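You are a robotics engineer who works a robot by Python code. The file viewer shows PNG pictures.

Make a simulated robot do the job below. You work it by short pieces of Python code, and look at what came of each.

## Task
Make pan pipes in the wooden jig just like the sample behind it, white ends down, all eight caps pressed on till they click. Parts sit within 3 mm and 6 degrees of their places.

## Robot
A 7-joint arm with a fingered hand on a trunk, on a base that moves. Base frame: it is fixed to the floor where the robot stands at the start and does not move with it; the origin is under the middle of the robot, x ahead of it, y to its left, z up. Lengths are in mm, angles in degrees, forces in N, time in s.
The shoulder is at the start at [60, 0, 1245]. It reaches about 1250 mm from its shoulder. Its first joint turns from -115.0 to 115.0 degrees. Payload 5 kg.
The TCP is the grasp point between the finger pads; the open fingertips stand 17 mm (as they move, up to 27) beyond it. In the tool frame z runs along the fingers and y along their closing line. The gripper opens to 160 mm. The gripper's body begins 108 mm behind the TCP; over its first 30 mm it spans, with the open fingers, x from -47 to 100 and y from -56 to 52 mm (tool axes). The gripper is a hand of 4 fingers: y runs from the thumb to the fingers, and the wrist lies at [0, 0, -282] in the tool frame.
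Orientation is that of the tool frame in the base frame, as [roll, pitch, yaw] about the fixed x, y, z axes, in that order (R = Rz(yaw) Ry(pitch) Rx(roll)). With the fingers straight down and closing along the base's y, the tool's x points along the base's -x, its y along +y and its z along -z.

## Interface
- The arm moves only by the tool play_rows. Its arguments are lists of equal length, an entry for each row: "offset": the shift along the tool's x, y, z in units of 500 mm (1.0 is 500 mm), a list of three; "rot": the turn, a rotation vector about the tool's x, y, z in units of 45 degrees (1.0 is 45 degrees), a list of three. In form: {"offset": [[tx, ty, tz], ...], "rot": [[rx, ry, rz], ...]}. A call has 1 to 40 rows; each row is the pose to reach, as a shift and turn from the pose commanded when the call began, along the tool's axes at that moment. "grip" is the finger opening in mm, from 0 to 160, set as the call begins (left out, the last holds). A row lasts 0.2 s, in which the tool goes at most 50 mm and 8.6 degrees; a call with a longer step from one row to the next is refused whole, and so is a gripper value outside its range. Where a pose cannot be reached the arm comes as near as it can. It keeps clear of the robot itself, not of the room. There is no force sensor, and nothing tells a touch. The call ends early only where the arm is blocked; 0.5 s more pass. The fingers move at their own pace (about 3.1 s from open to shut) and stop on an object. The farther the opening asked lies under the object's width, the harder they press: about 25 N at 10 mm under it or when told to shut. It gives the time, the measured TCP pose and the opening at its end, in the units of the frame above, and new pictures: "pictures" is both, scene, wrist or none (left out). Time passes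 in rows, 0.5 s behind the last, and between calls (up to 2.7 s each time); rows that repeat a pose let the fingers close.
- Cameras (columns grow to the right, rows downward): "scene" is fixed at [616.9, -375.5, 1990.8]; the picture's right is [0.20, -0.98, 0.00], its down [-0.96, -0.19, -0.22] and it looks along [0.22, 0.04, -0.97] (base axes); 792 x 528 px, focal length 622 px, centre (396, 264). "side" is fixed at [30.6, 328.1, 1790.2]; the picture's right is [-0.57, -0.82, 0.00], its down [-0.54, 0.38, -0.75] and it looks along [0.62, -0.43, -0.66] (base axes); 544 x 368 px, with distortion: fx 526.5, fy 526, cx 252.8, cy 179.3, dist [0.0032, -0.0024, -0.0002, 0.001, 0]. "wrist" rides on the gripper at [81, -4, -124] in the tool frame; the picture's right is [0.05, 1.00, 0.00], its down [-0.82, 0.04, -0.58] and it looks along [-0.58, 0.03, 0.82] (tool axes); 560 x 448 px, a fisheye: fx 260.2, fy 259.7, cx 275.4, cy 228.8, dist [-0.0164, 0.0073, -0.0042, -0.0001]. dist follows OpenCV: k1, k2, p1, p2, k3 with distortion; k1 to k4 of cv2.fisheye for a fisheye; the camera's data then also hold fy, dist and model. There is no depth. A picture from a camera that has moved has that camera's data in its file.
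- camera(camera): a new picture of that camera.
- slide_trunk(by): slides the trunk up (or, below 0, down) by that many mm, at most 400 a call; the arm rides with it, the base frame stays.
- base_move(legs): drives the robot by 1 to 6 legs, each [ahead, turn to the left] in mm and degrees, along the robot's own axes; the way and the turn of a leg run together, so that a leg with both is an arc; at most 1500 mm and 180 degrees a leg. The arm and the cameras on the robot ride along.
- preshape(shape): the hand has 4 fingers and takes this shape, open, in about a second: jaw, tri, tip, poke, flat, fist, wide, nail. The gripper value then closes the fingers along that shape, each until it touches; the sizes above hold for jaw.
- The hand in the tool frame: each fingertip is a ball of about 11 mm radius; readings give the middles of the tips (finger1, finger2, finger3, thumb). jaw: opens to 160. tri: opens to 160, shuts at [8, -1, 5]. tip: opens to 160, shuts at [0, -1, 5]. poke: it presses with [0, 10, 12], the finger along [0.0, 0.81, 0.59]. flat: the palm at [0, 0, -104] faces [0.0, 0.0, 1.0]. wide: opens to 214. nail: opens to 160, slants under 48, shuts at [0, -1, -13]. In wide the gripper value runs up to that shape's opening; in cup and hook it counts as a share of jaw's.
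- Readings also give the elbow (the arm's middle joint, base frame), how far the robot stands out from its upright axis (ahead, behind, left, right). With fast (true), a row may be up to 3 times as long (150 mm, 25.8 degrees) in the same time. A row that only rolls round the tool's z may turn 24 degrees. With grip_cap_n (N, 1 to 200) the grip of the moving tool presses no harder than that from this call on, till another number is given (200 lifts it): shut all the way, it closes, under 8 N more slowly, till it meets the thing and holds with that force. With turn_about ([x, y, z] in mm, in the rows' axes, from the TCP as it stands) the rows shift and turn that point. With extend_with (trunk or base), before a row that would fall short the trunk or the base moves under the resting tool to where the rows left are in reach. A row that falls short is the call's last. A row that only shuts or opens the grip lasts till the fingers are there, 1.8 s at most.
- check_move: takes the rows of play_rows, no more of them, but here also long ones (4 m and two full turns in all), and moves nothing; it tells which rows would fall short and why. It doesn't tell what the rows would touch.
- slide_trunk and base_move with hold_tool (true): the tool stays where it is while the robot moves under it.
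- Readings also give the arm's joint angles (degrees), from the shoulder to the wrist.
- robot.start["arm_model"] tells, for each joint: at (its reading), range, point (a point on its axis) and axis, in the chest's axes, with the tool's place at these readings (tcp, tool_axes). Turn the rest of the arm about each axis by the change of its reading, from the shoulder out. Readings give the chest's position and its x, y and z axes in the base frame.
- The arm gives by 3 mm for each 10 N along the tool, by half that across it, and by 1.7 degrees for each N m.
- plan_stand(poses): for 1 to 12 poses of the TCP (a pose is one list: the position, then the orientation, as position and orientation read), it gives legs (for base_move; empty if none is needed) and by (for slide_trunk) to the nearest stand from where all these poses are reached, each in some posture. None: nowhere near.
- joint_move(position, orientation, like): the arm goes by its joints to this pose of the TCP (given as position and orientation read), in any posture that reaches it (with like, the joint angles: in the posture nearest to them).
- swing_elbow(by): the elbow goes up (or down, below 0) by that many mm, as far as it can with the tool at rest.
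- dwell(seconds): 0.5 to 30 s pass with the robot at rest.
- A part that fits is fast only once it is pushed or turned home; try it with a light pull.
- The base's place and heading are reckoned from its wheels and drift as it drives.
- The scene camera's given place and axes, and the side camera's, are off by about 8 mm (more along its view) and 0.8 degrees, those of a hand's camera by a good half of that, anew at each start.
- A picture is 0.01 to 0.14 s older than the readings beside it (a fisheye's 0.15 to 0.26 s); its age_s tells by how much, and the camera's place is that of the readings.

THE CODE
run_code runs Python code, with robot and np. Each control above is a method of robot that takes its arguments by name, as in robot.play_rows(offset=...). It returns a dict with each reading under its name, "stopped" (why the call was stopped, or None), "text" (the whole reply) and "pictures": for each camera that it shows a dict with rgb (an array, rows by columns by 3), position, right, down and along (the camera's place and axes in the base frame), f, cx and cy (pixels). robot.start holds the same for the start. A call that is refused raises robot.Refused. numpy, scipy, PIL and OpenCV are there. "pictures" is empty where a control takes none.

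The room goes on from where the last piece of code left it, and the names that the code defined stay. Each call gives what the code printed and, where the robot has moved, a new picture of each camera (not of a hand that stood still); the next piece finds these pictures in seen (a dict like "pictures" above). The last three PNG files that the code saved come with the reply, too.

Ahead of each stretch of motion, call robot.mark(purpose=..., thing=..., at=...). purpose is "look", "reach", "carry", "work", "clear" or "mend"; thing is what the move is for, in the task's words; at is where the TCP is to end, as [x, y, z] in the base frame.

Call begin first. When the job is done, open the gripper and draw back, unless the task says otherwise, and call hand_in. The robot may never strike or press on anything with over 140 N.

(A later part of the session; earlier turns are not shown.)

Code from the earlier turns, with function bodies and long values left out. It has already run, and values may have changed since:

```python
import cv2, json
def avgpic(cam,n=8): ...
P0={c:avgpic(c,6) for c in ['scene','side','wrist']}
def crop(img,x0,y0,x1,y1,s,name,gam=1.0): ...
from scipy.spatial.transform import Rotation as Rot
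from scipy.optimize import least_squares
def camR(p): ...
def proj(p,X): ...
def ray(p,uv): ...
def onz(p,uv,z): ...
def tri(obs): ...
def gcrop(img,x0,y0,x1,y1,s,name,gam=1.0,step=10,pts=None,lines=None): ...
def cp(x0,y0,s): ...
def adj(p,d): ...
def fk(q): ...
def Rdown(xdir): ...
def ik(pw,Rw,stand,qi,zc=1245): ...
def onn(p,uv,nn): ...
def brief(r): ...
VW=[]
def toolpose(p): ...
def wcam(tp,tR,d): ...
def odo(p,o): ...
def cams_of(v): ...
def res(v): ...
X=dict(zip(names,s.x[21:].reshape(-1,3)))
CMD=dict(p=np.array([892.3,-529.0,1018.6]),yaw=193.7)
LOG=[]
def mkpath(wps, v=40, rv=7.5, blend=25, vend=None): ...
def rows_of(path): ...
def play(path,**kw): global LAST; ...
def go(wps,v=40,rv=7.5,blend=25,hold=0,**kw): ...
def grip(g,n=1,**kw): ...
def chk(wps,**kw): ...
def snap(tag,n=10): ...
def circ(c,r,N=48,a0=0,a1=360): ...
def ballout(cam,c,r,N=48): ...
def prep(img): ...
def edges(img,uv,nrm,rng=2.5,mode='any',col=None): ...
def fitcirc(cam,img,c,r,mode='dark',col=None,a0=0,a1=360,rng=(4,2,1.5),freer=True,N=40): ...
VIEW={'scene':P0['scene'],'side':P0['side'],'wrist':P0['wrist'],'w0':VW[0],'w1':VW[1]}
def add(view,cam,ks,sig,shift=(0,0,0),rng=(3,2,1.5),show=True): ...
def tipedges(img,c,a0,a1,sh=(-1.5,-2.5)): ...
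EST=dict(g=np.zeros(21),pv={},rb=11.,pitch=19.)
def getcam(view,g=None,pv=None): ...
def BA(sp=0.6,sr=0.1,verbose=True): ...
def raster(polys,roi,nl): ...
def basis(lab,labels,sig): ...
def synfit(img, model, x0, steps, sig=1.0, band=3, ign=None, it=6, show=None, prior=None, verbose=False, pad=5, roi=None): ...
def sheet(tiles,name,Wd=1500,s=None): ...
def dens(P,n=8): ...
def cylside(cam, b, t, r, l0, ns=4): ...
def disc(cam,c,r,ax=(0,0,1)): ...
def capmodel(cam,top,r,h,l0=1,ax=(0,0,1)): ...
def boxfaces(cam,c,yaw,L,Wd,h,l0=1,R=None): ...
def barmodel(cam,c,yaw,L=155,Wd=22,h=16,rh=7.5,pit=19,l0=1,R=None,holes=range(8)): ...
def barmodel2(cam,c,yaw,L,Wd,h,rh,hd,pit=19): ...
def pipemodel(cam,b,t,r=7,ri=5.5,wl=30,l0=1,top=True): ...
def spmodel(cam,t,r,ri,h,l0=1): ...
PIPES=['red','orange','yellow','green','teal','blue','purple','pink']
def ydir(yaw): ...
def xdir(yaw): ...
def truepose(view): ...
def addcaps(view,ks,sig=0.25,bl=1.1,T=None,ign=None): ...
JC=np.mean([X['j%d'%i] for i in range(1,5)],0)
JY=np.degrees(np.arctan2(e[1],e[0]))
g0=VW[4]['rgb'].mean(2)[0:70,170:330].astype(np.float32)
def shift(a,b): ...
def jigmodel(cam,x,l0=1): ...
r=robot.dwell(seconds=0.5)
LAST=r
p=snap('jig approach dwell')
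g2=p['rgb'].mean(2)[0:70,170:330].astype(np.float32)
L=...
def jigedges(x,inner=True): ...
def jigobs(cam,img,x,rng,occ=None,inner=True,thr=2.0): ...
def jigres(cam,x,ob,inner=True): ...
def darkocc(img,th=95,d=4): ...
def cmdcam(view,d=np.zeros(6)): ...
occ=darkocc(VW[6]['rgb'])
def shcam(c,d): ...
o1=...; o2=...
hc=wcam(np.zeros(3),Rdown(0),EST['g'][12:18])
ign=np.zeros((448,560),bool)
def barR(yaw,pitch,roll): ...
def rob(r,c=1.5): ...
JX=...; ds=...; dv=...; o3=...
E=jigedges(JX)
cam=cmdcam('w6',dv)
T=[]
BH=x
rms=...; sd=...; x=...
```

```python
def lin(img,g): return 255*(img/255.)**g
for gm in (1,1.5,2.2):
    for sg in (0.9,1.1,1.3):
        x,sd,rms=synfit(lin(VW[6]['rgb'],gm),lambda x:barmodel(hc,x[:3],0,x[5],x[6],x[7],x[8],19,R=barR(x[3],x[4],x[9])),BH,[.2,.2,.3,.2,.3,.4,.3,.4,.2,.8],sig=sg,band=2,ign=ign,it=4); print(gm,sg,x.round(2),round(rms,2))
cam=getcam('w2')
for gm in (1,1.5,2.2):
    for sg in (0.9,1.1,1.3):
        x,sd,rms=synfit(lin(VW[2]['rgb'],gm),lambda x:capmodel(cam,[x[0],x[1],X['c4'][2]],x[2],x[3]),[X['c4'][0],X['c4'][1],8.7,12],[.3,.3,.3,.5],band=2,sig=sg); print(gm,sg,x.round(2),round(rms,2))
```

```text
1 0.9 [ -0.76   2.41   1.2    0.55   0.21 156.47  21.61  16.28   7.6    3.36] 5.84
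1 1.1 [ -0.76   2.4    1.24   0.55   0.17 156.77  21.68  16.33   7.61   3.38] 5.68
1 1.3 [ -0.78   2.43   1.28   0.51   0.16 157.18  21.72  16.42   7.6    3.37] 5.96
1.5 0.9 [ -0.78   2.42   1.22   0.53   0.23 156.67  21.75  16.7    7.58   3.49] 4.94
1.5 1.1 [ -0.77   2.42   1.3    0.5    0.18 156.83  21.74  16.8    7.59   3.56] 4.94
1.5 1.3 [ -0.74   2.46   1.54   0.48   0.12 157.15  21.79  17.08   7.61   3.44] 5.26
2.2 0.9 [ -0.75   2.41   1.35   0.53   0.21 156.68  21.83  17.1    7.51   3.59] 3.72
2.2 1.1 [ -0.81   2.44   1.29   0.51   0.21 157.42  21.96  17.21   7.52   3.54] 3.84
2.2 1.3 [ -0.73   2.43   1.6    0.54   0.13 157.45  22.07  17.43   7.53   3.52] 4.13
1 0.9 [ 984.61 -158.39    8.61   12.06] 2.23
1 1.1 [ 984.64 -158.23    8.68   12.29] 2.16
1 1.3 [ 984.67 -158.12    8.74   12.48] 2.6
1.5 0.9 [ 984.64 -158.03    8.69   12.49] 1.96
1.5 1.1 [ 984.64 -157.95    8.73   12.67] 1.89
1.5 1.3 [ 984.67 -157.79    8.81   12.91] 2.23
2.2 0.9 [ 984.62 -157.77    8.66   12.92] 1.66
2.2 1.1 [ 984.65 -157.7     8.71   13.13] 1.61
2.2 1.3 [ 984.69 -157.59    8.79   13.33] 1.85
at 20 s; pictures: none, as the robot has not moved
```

```python
CMD['tilt']=np.zeros(2)
def RR(yaw,tilt=(0,0)): return Rot.from_rotvec(np.radians([tilt[0],tilt[1],0])).as_matrix()@Rdown(yaw)
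def cur(): return np.r_[CMD['p'],CMD['yaw'],CMD['tilt']]
def W_(p,yaw,v=None,tilt=(0,0)): return (np.r_[p[0],p[1],p[2],yaw,tilt[0],tilt[1]].astype(float),v)
def mkpath(wps,v=42,rv=7.5,blend=25):
    P=[cur()]+[w[0] for w in wps]; sp=[w[1] or v for w in wps]; D=[];V=[]
    def seg(a,b,s_):
        m=max(4,int(max(np.linalg.norm(b[:3]-a[:3]),np.linalg.norm(b[3:]-a[3:])*3)*2))
        for t in np.linspace(0,1,m,endpoint=False): D.append(a+(b-a)*t); V.append(s_)
    c=P[0]
    for i in range(1,len(P)):
        if i<len(P)-1:
            l1=np.linalg.norm((P[i]-P[i-1])[:3]); l2=np.linalg.norm((P[i+1]-P[i])[:3]); bl=min(blend,l1*.45,l2*.45)
            A=P[i]+(P[i-1]-P[i])*bl/max(l1,1e-6); B=P[i]+(P[i+1]-P[i])*bl/max(l2,1e-6); seg(c,A,sp[i-1])
            for t in np.linspace(0,1,max(2,int(bl*4)),endpoint=False): D.append((1-t)**2*A+2*t*(1-t)*P[i]+t*t*B); V.append(sp[i-1]*(1-t)+sp[i]*t)
            c=B
        else: seg(c,P[i],sp[i-1]); D.append(P[i]); V.append(sp[i-1])
    D=np.array(D); V=np.array(V,float); ds=np.linalg.norm(np.diff(D[:,:3],axis=0),axis=1); dy=np.linalg.norm(np.diff(D[:,3:],axis=0),axis=1)
    de=np.maximum(ds,dy*V[:-1]/rv)+1e-9; vv=V.copy(); acc=16.; vv[0]=min(vv[0],6); vv[-1]=min(vv[-1],3)
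    for i in range(1,len(vv)): vv[i]=min(vv[i],np.sqrt(vv[i-1]**2+2*acc*de[i-1]))
    for i in range(len(vv)-2,-1,-1): vv[i]=min(vv[i],np.sqrt(vv[i+1]**2+2*acc*de[i]))
    T=np.r_[0,np.cumsum(de/((vv[1:]+vv[:-1])/2))]; N=max(1,int(np.ceil(T[-1]))); ts=np.linspace(0,T[-1],N+1)[1:]
    return np.stack([np.interp(ts,T,D[:,k]) for k in range(6)],1)
def rows_of(path):
    R0=RR(CMD['yaw'],CMD['tilt']); off=[(R0.T@(q[:3]-CMD['p'])/500).tolist() for q in path]
    rot=[(np.degrees(Rot.from_matrix(R0.T@RR(q[3],q[4:6])).as_rotvec())/45).tolist() for q in path]
    return off,rot
def play(path,**kw):
    global LAST
    for i in range(0,len(path),40):
        ch=path[i:i+40]; off,rot=rows_of(ch); r=robot.play_rows(offset=off,rot=rot,**kw); LAST=r
        CMD['p']=np.array(ch[-1][:3]); CMD['yaw']=float(ch[-1][3]); CMD['tilt']=np.array(ch[-1][4:6])
        e=np.array(r['position'])-CMD['p']; er=np.degrees(Rot.from_matrix(Rot.from_euler('xyz',r['orientation'],degrees=True).as_matrix()@RR(CMD['yaw'],CMD['tilt']).T).as_rotvec())
        LOG.append((cur(),e,er)); r['err']=e
        print('t',r['time_s'],'cmd',cur().round(1),'err',e.round(1),er.round(1),'gap',r['finger_gap'],'rows',len(ch),'STOP '+str(r['stopped']) if r['stopped'] else '')
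        if r['stopped'] or 'short' in r['text']: print(r['text']); raise RuntimeError('stopped')
    return r
def grip(g,n=1,**kw): return play(np.array([cur()]*n),grip=g,**kw)
def snap(tag,n=8,fixed=False):
    p=avgpic('wrist',n); p['tag']=tag; p['cmd']=(CMD['p'].copy(),CMD['yaw']); p['tilt']=CMD['tilt'].copy(); p['r']={k:v for k,v in LAST.items() if k not in('pictures','text')}; VW.append(p); nm='w%d'%(len(VW)-1); VIEW[nm]=p
    if fixed: p['side']=avgpic('side',4)['rgb']; p['scene']=avgpic('scene',4)['rgb']
    tp,tR=toolpose(p); print('view',nm,tag,'cam-tcp minus cmd',(tp-CMD['p']).round(2),'rot',np.degrees(Rot.from_matrix(tR@RR(CMD['yaw'],CMD['tilt']).T).as_rotvec()).round(2)); return nm
def cmdpose(view,d=np.zeros(6)):
    p,y=VIEW[view]['cmd']; return p+d[:3],Rot.from_rotvec(np.radians(d[3:6])).as_matrix()@RR(y,VIEW[view].get('tilt',(0,0)))
def cmdcam(view,d=np.zeros(6)): return wcam(*cmdpose(view,d),EST['g'][12:18])
JY=JX[3]; JT=xdir(JY); JN=ydir(JY)
Rb=barR(0.53,0.2,3.5); bb=np.array([-0.78,2.42,1.25])-16.5*Rb[:,2]; bbt=Rdown(0).T@bb   # bar bottom centre in the tool frame
yaw=JY-0.53-0.15; tilt=(-3.5*JT+0.2*JN)[:2]
print(np.degrees(Rot.from_matrix(RR(yaw+0.15,tilt)@Rdown(0).T@Rb).as_euler('xyz')))
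RIM=JX[2]+JX[10]
tgt=np.array([JX[0],JX[1],RIM+6])-RR(yaw,tilt)@bbt-dv[:3]; print(tgt)
robot.mark(purpose='carry',thing='lower bar',at=(tgt-[0,0,5]).tolist())
go([W_(tgt+[0,0,20],yaw,30,tilt),W_(tgt,yaw,12,tilt)],hold=2)
v=snap('bar over pocket',fixed=True)
cam=cmdcam(v,dv)
gcrop(VIEW[v]['rgb'],160,20,400,340,4,'a.png',0.9,lines=[proj(cam,e[0]) for e in jigedges(JX)])
gcrop(VIEW[v]['side'],150,215,270,340,9,'b.png',0.9); gcrop(VIEW[v]['scene'],150,270,300,390,8,'c.png',0.9)
```

```text
[  0.00000712  -0.00024868 113.05136647]
[691.78654506   0.05698996 852.29588106]
t 21.6 cmd [691.8   0.1 852.3 112.4   1.6  -3.1] err [-0.2  2.2 -1.4] [0.1 0.1 0.2] gap 20.2 rows 7 
view w7 bar over pocket cam-tcp minus cmd [ 0.3   3.68 -2.23] rot [0.14 0.12 0.33]
at 22 s; pictures: scene, wrist, side, a.png, b.png, c.png
```

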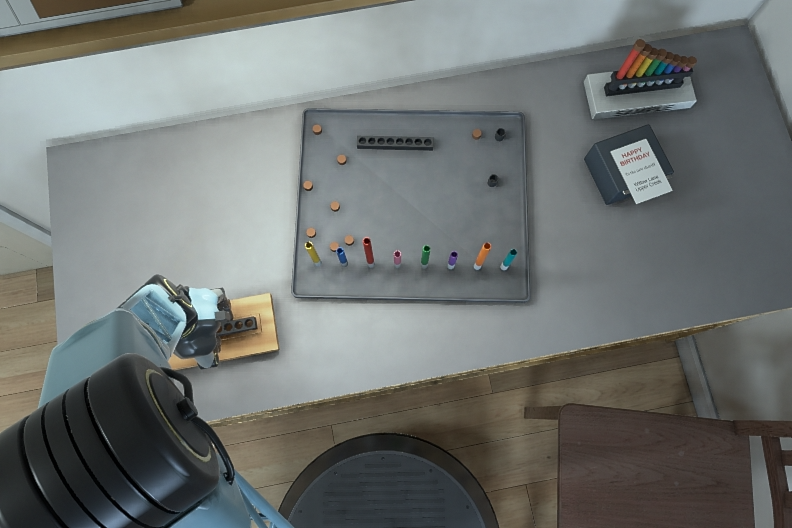

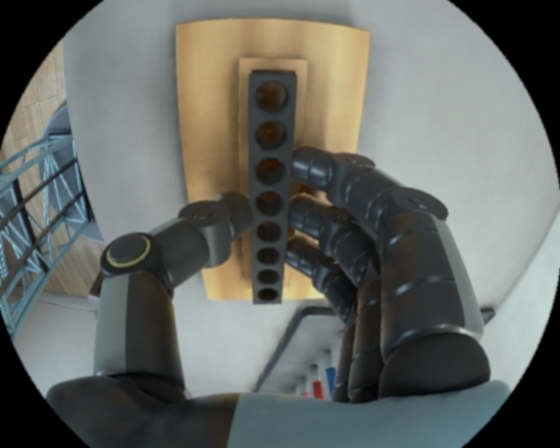

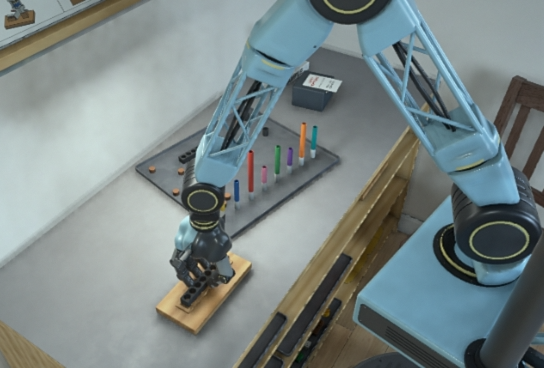

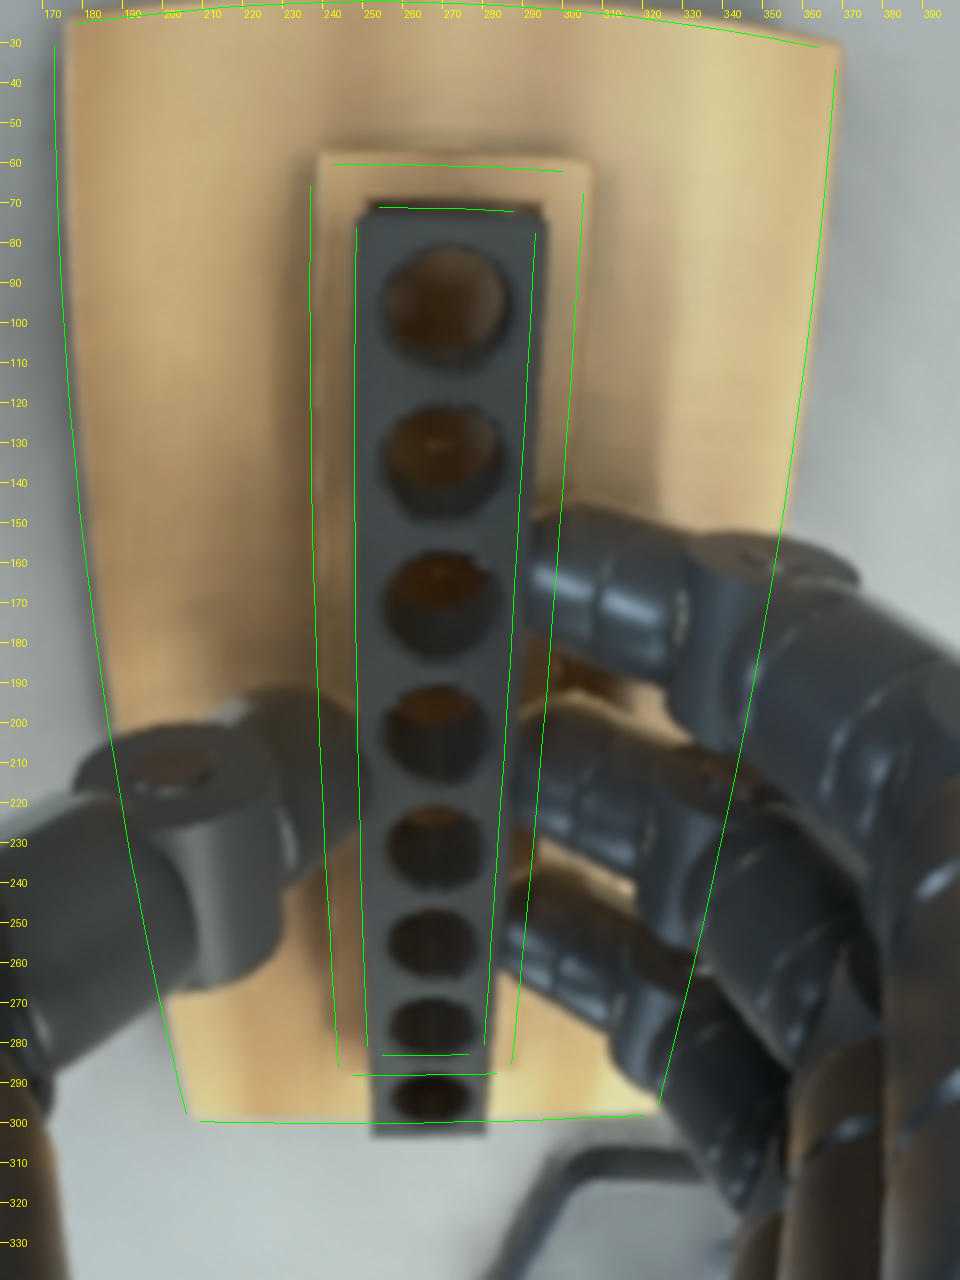

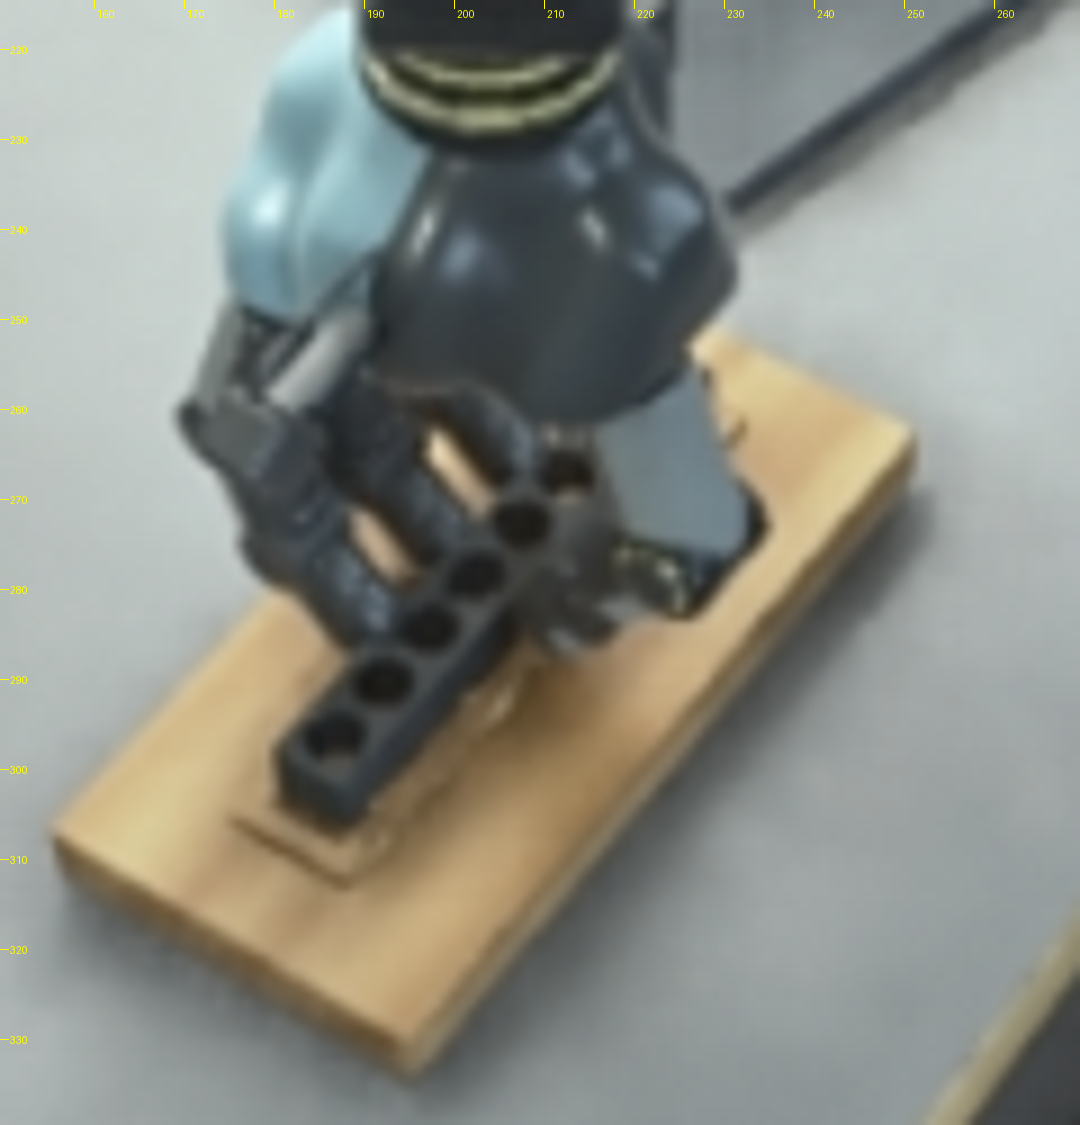

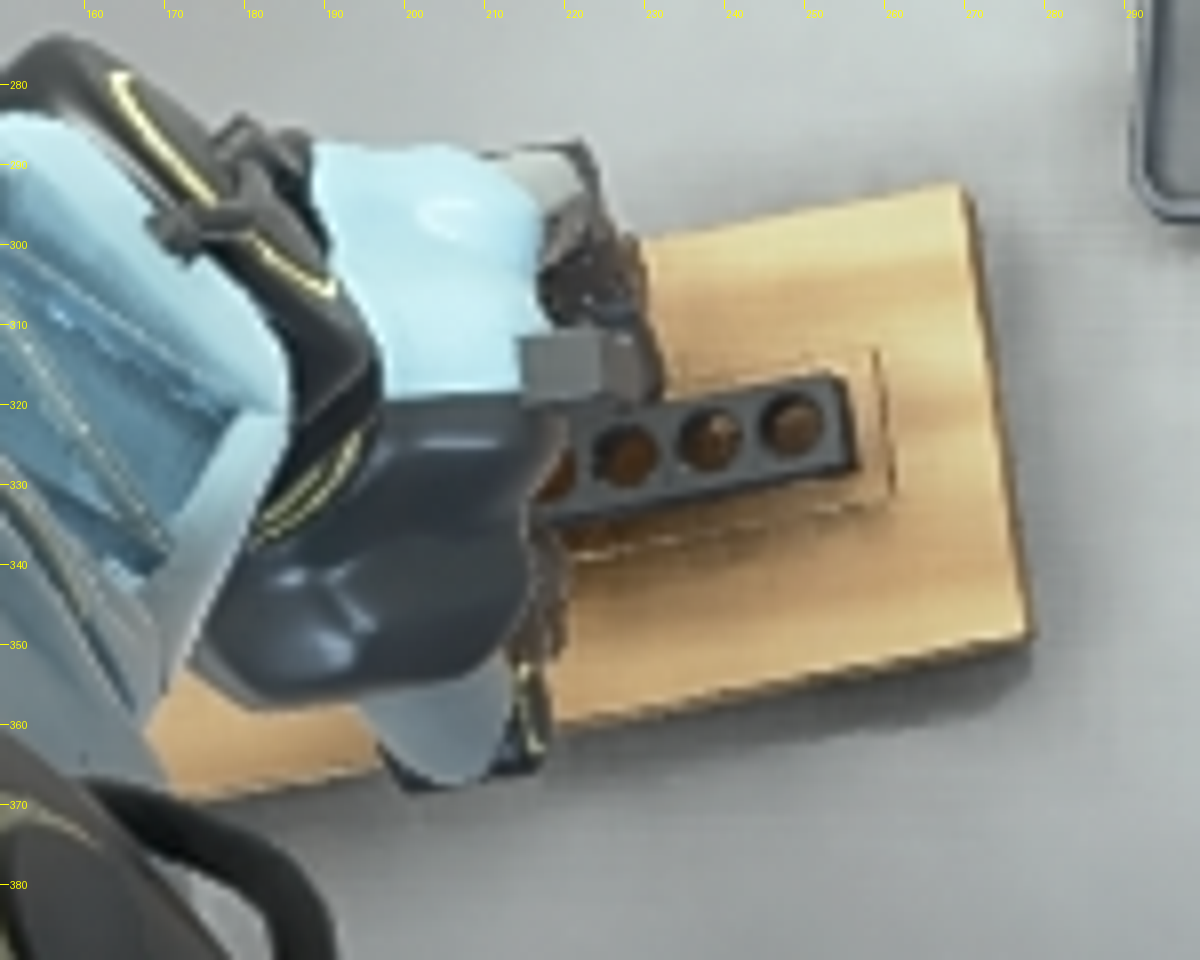

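```python
def jigpose(v,d0,occ,rngs=(4,2,1.5),inner=True,sr=(.1,.1,.25),show=None):
    d=np.array(d0,float)
    for rng in rngs:
        ob=jigobs(cmdcam(v,d),VIEW[v]['rgb'],JX,rng,occ,inner)
        s=least_squares(lambda e:np.r_[rob(jigres(cmdcam(v,e),JX,ob,inner)/.6),e/np.r_[3,3,3,sr]],d); d=s.x
    E=jigedges(JX,inner); cam=cmdcam(v,d)
    if show:
        for j,ok,q,nr in ob:
            if ok.any(): e=((proj(cam,E[j][0])-q)*nr).sum(1)[ok]; print(j,E[j][3],ok.sum(),e.mean().round(2),e.std().round(2))
        gcrop(VIEW[v]['rgb'],160,5,400,320,4,show,0.9,pts=np.vstack([q[ok] for j,ok,q,nr in ob]),lines=[proj(cam,e[0]) for e in E])
    return d
occ=darkocc(VIEW['w7']['rgb'],85); occ[71:310,246:299]=True
d7=jigpose('w7',dv,occ,show='a.png'); print(d7.round(2)); print(jigpose('w7',d7,occ,sr=(1,1,1)).round(2))
T=[]
ign=np.zeros((448,560),bool); ign[140:285,283:]=True; ign[186:250,:254]=True; ign[:76]=True
x,sd,rms=synfit(lin(VIEW['w7']['rgb'],1.2),lambda x:barmodel(hc,x[:3],0,156.6,21.75,16.6,7.58,19,R=barR(x[3],x[4],x[5])),[-.78,2.42,1.25,.53,.2,3.5],[.2,.2,.3,.2,.3,.8],sig=1,band=2,ign=ign,show=T,it=8); print(x.round(2),rms); bh=x
def barworld(v,d,x):
    tp,tR=cmdpose(v,d); M=tR@Rdown(0).T; R=M@barR(*x[3:6]); return tp+M@x[:3],R
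def jf(p): return np.array([(p-JX[:3])@JT,(p-JX[:3])@JN,p[2]-JX[2]])
top,R=barworld('w7',d7,bh); print('wrist: top',jf(top).round(2),'bottom',jf(top-16.6*R[:,2]).round(2),np.degrees(Rot.from_matrix(R).as_euler('xyz')).round(2),JY)
for nm,cam,sg,holes in(('side',shcam(getcam('side'),ds),0.8,range(2,8)),('scene',getcam('scene'),0.5,range(0,3))):
    img=VIEW['w7'][nm]; hs=[]
    for i in holes:
        f=fitcirc(cam,img,top+R[:,0]*19*(i-3.5),7.5,'dark',rng=(1.5,1,1)); hs.append(jf(f['c'])[:2]-[19*(i-3.5),0])
    print(nm,np.round(hs,2).tolist())
sheet(T,'b.png',s=4)
```

```text
0 board 16 -0.17 0.16
1 board 9 -0.32 0.26
2 board 17 0.57 0.15
3 board 9 -0.11 0.06
4 light 8 0.21 0.31
6 light 13 -0.67 0.33
7 light 6 0.28 0.18
[ 1.55 -0.78  0.3   0.03  0.2   0.22]
[ 2.14 -0.72  0.33 -0.14  1.09  0.24]
[-0.53  2.6   1.7   0.67 -0.51  1.96] 4.476985452505437
wrist: top [-1.45 -1.08 30.02] bottom [-1.21 -0.68 13.42] [ -1.37  -0.82 113.3 ] 113.05746941431974
side [[-1.37, -0.96], [-0.17, -1.89], [0.19, -2.09], [0.54, -2.31], [0.44, -2.89], [-0.48, -1.07]]
scene [[-2.24, -0.8], [-2.53, -0.48], [-1.79, -0.87]]
at 22 s; pictures: a.png, b.png
```

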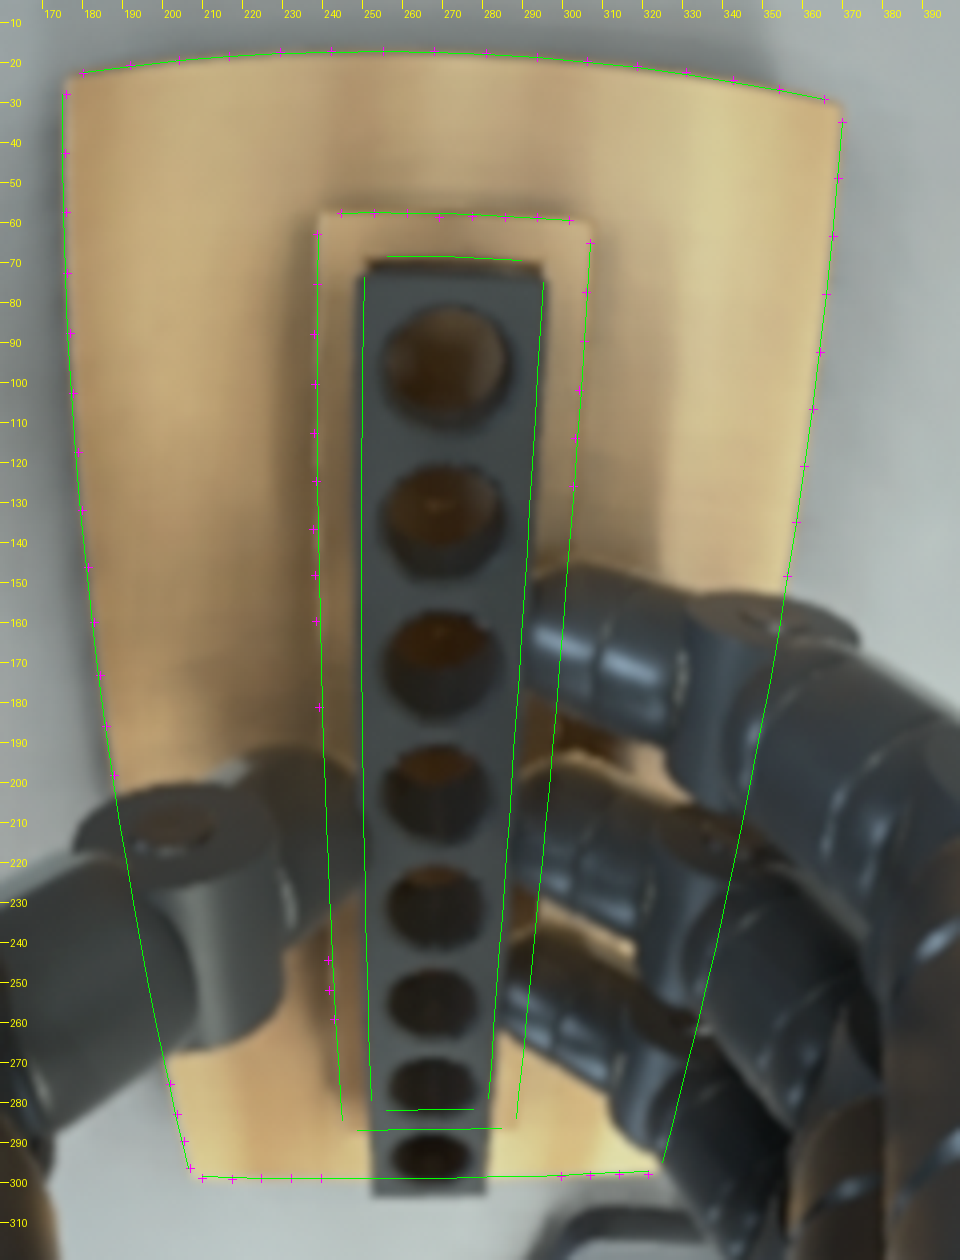

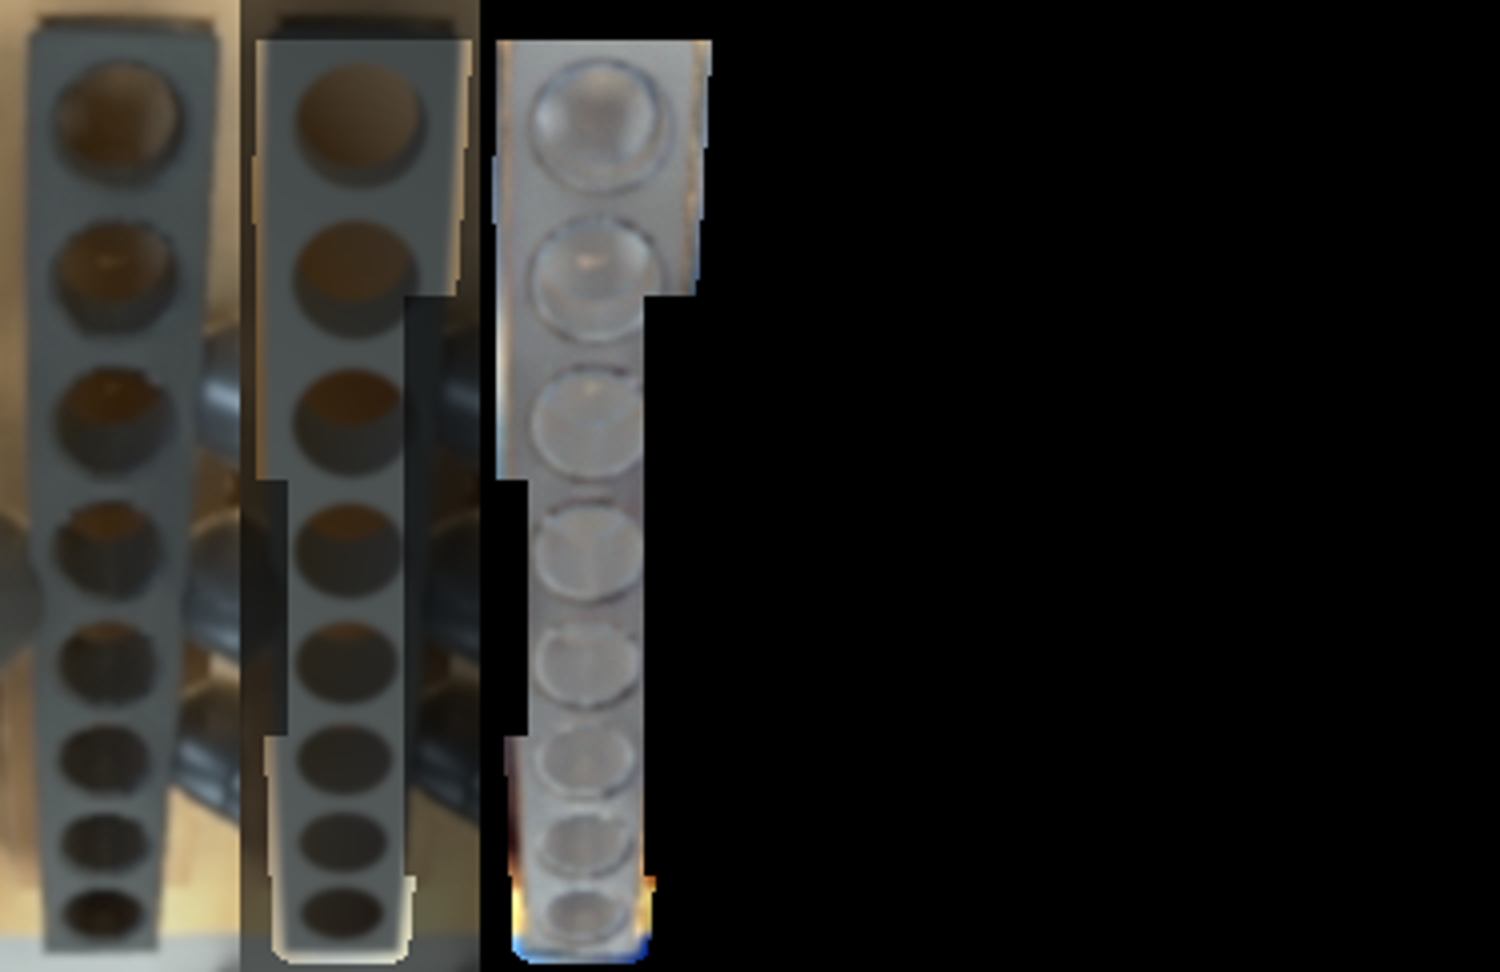

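```python
tgt=CMD['p']+1.4*JT+0.6*JN+[0,0,-6.5]; yaw=CMD['yaw']-0.2
go([W_(tgt+[0,0,3],yaw,4,tilt),W_(tgt,yaw,3,tilt)],hold=2)
v=snap('bar at rim',fixed=True)
occ=darkocc(VIEW[v]['rgb'],85); occ[71:310,246:299]=True
d8=jigpose(v,d7,occ,show='a.png'); print(d8.round(2))
x,sd,rms=synfit(lin(VIEW[v]['rgb'],1.2),lambda x:barmodel(hc,x[:3],0,156.6,21.75,16.6,7.58,19,R=barR(x[3],x[4],x[5])),bh,[.2,.2,.3,.2,.3,.8],sig=1,band=2,ign=ign,it=8); print(x.round(2),rms); bh=x
top,R=barworld(v,d8,bh); print('wrist: top',jf(top).round(2),'bottom',jf(top-16.6*R[:,2]).round(2),np.degrees(Rot.from_matrix(R).as_euler('xyz')).round(2),JY)
gcrop(VIEW[v]['rgb'],225,40,325,150,10,'b.png',0.8); gcrop(VIEW[v]['side'],165,270,225,330,16,'c.png',0.8)
```

```text
t 22.5 cmd [691.8   1.6 845.8 112.2   1.6  -3.1] err [-0.4  2.   3.4] [ 0.1 -0.3 -0.2] gap 20.2 rows 4 
view w8 bar at rim cam-tcp minus cmd [-0.95  2.99 -0.25] rot [ 0.05 -0.13 -0.03]
0 board 16 -0.25 0.12
1 board 9 -0.29 0.16
2 board 17 0.67 0.13
3 board 8 -0.08 0.05
4 light 8 0.36 0.19
6 light 16 -0.62 0.35
7 light 7 0.13 0.43
[ 1.29 -0.48  1.82  0.01  0.19 -0.  ]
[-0.57  2.69  1.78  0.66 -0.03  2.98] 4.486879591486184
wrist: top [ 0.31 -0.7  25.12] bottom [ 0.41 -0.6   8.52] [ -0.35  -0.32 112.84] 113.05746941431974
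at 23 s; pictures: scene, wrist, side, a.png, b.png, c.png
```

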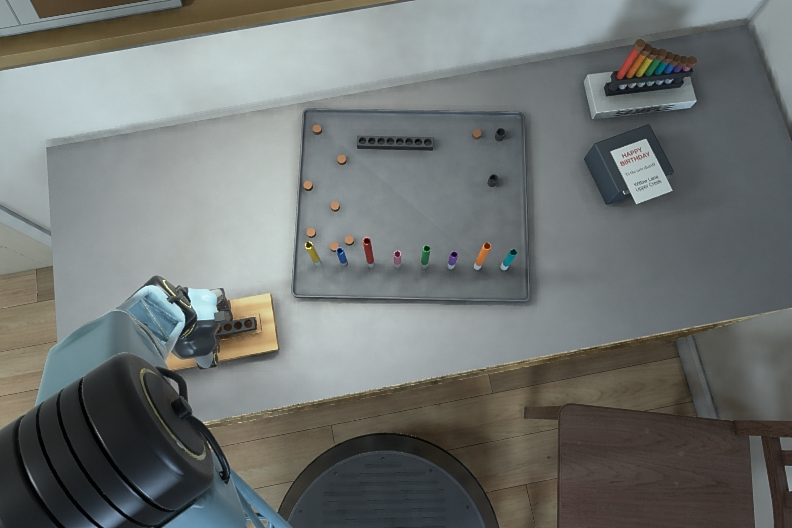

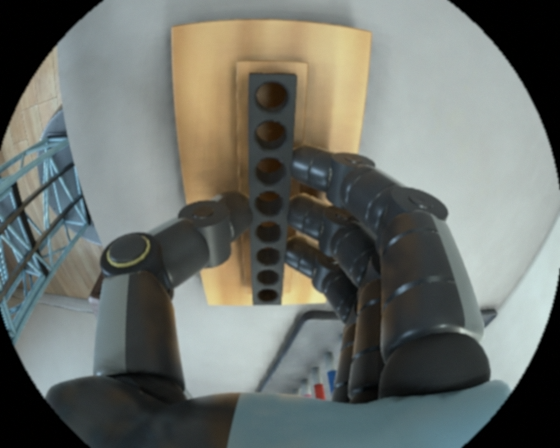

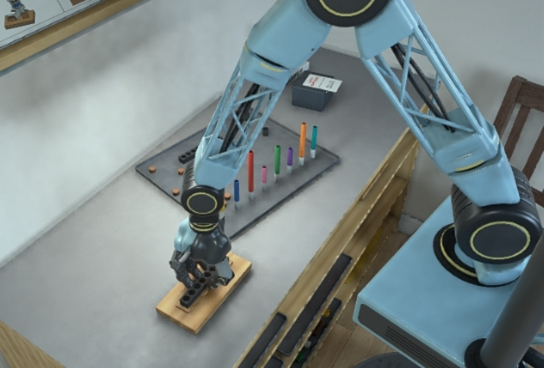

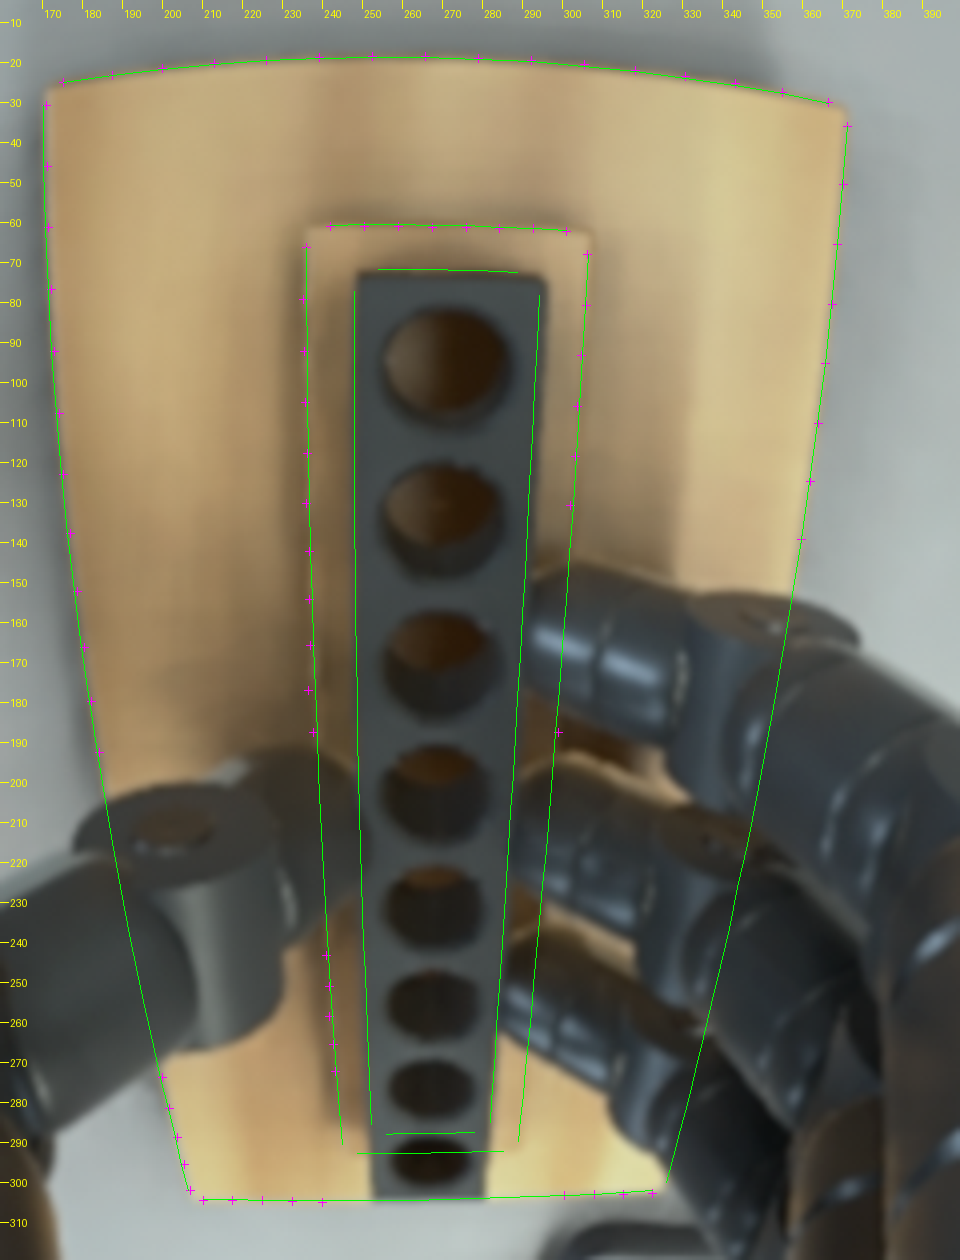

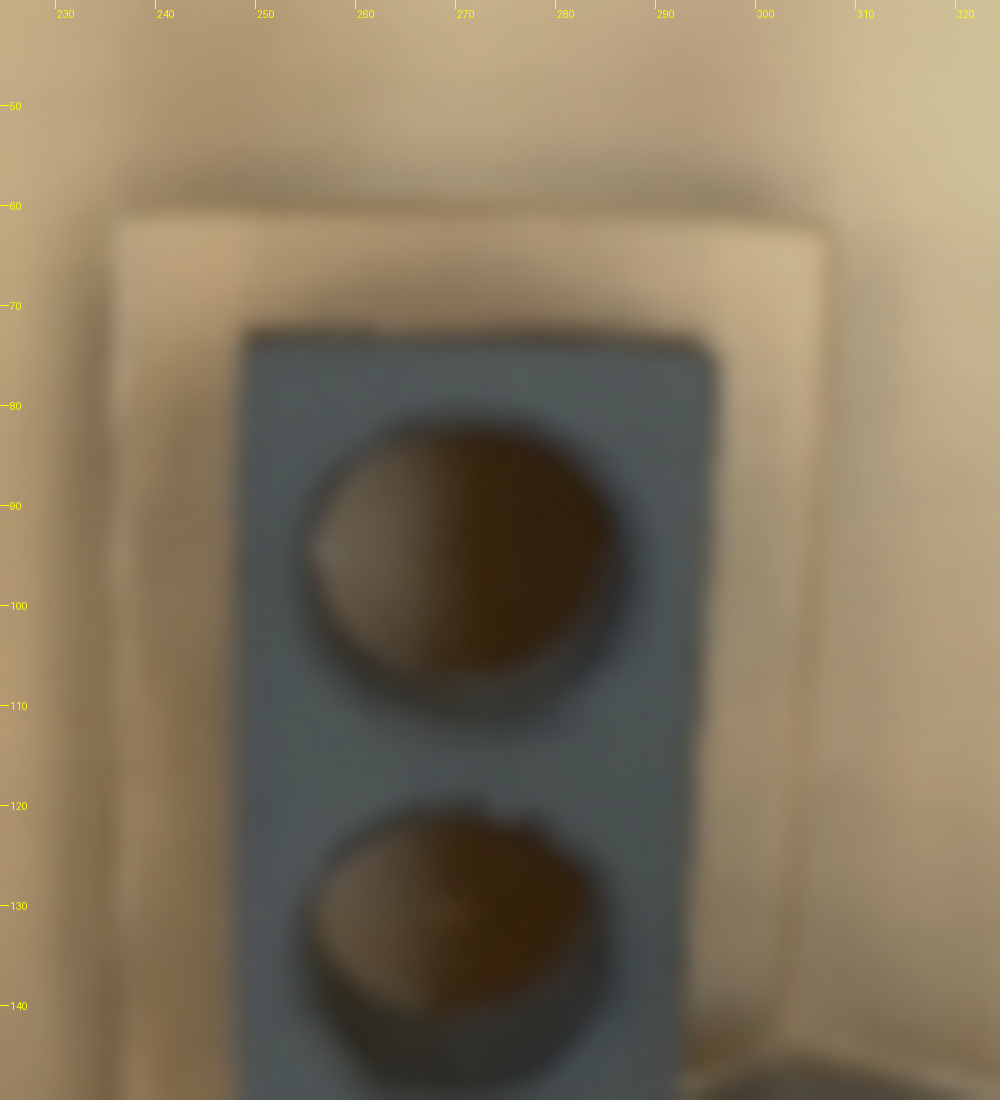

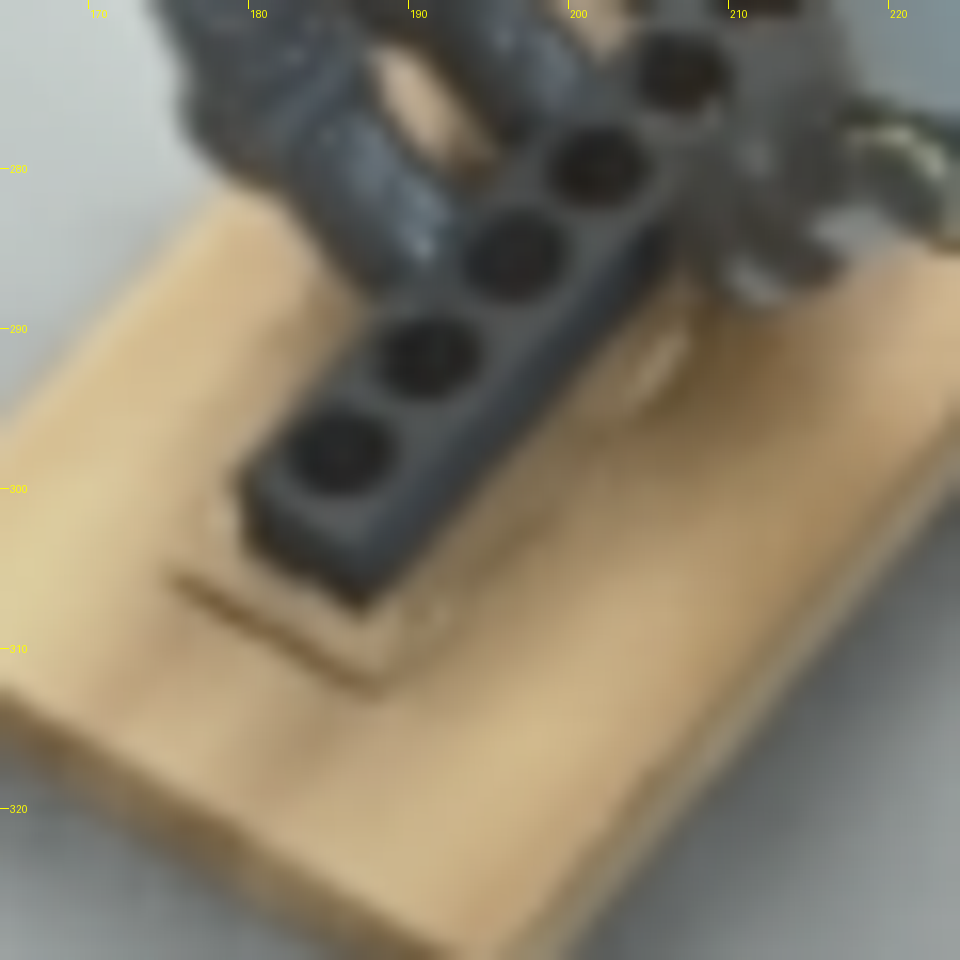

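```python
robot.mark(purpose='clear',thing='lower bar',at=(CMD['p']+[0,0,1]).tolist())
q=cur(); q[2]+=1
play(np.array([q]*4),grip=30)
v=snap('bar released',fixed=True)
occ=darkocc(VIEW[v]['rgb'],85); occ[71:310,246:299]=True
d9=jigpose(v,d8,occ); print(d9.round(2))
cam=cmdcam(v,d9); hs=[]
top=np.r_[JX[:2],JX[2]+16.5]
L=[proj(cam,circ(top+JT*19*(i-3.5),7.5)) for i in range(8)]
gcrop(VIEW[v]['rgb'],200,40,350,320,5,'a.png',0.7,lines=L); gcrop(VIEW[v]['side'],165,270,225,330,16,'b.png',0.8); gcrop(VIEW[v]['scene'],210,300,280,350,14,'c.png',0.8)
```

```text
t 23.8 cmd [691.8   1.6 846.8 112.2   1.6  -3.1] err [0.4 2.4 1.4] [0.1 0.1 0. ] gap 30.7 rows 4 
view w9 bar released cam-tcp minus cmd [-0.14  2.24 -0.59] rot [0.15 0.02 0.01]
[ 1.32 -1.16  0.47  0.05  0.19 -0.01]
at 24 s; pictures: scene, wrist, side, a.png, b.png, c.png
```

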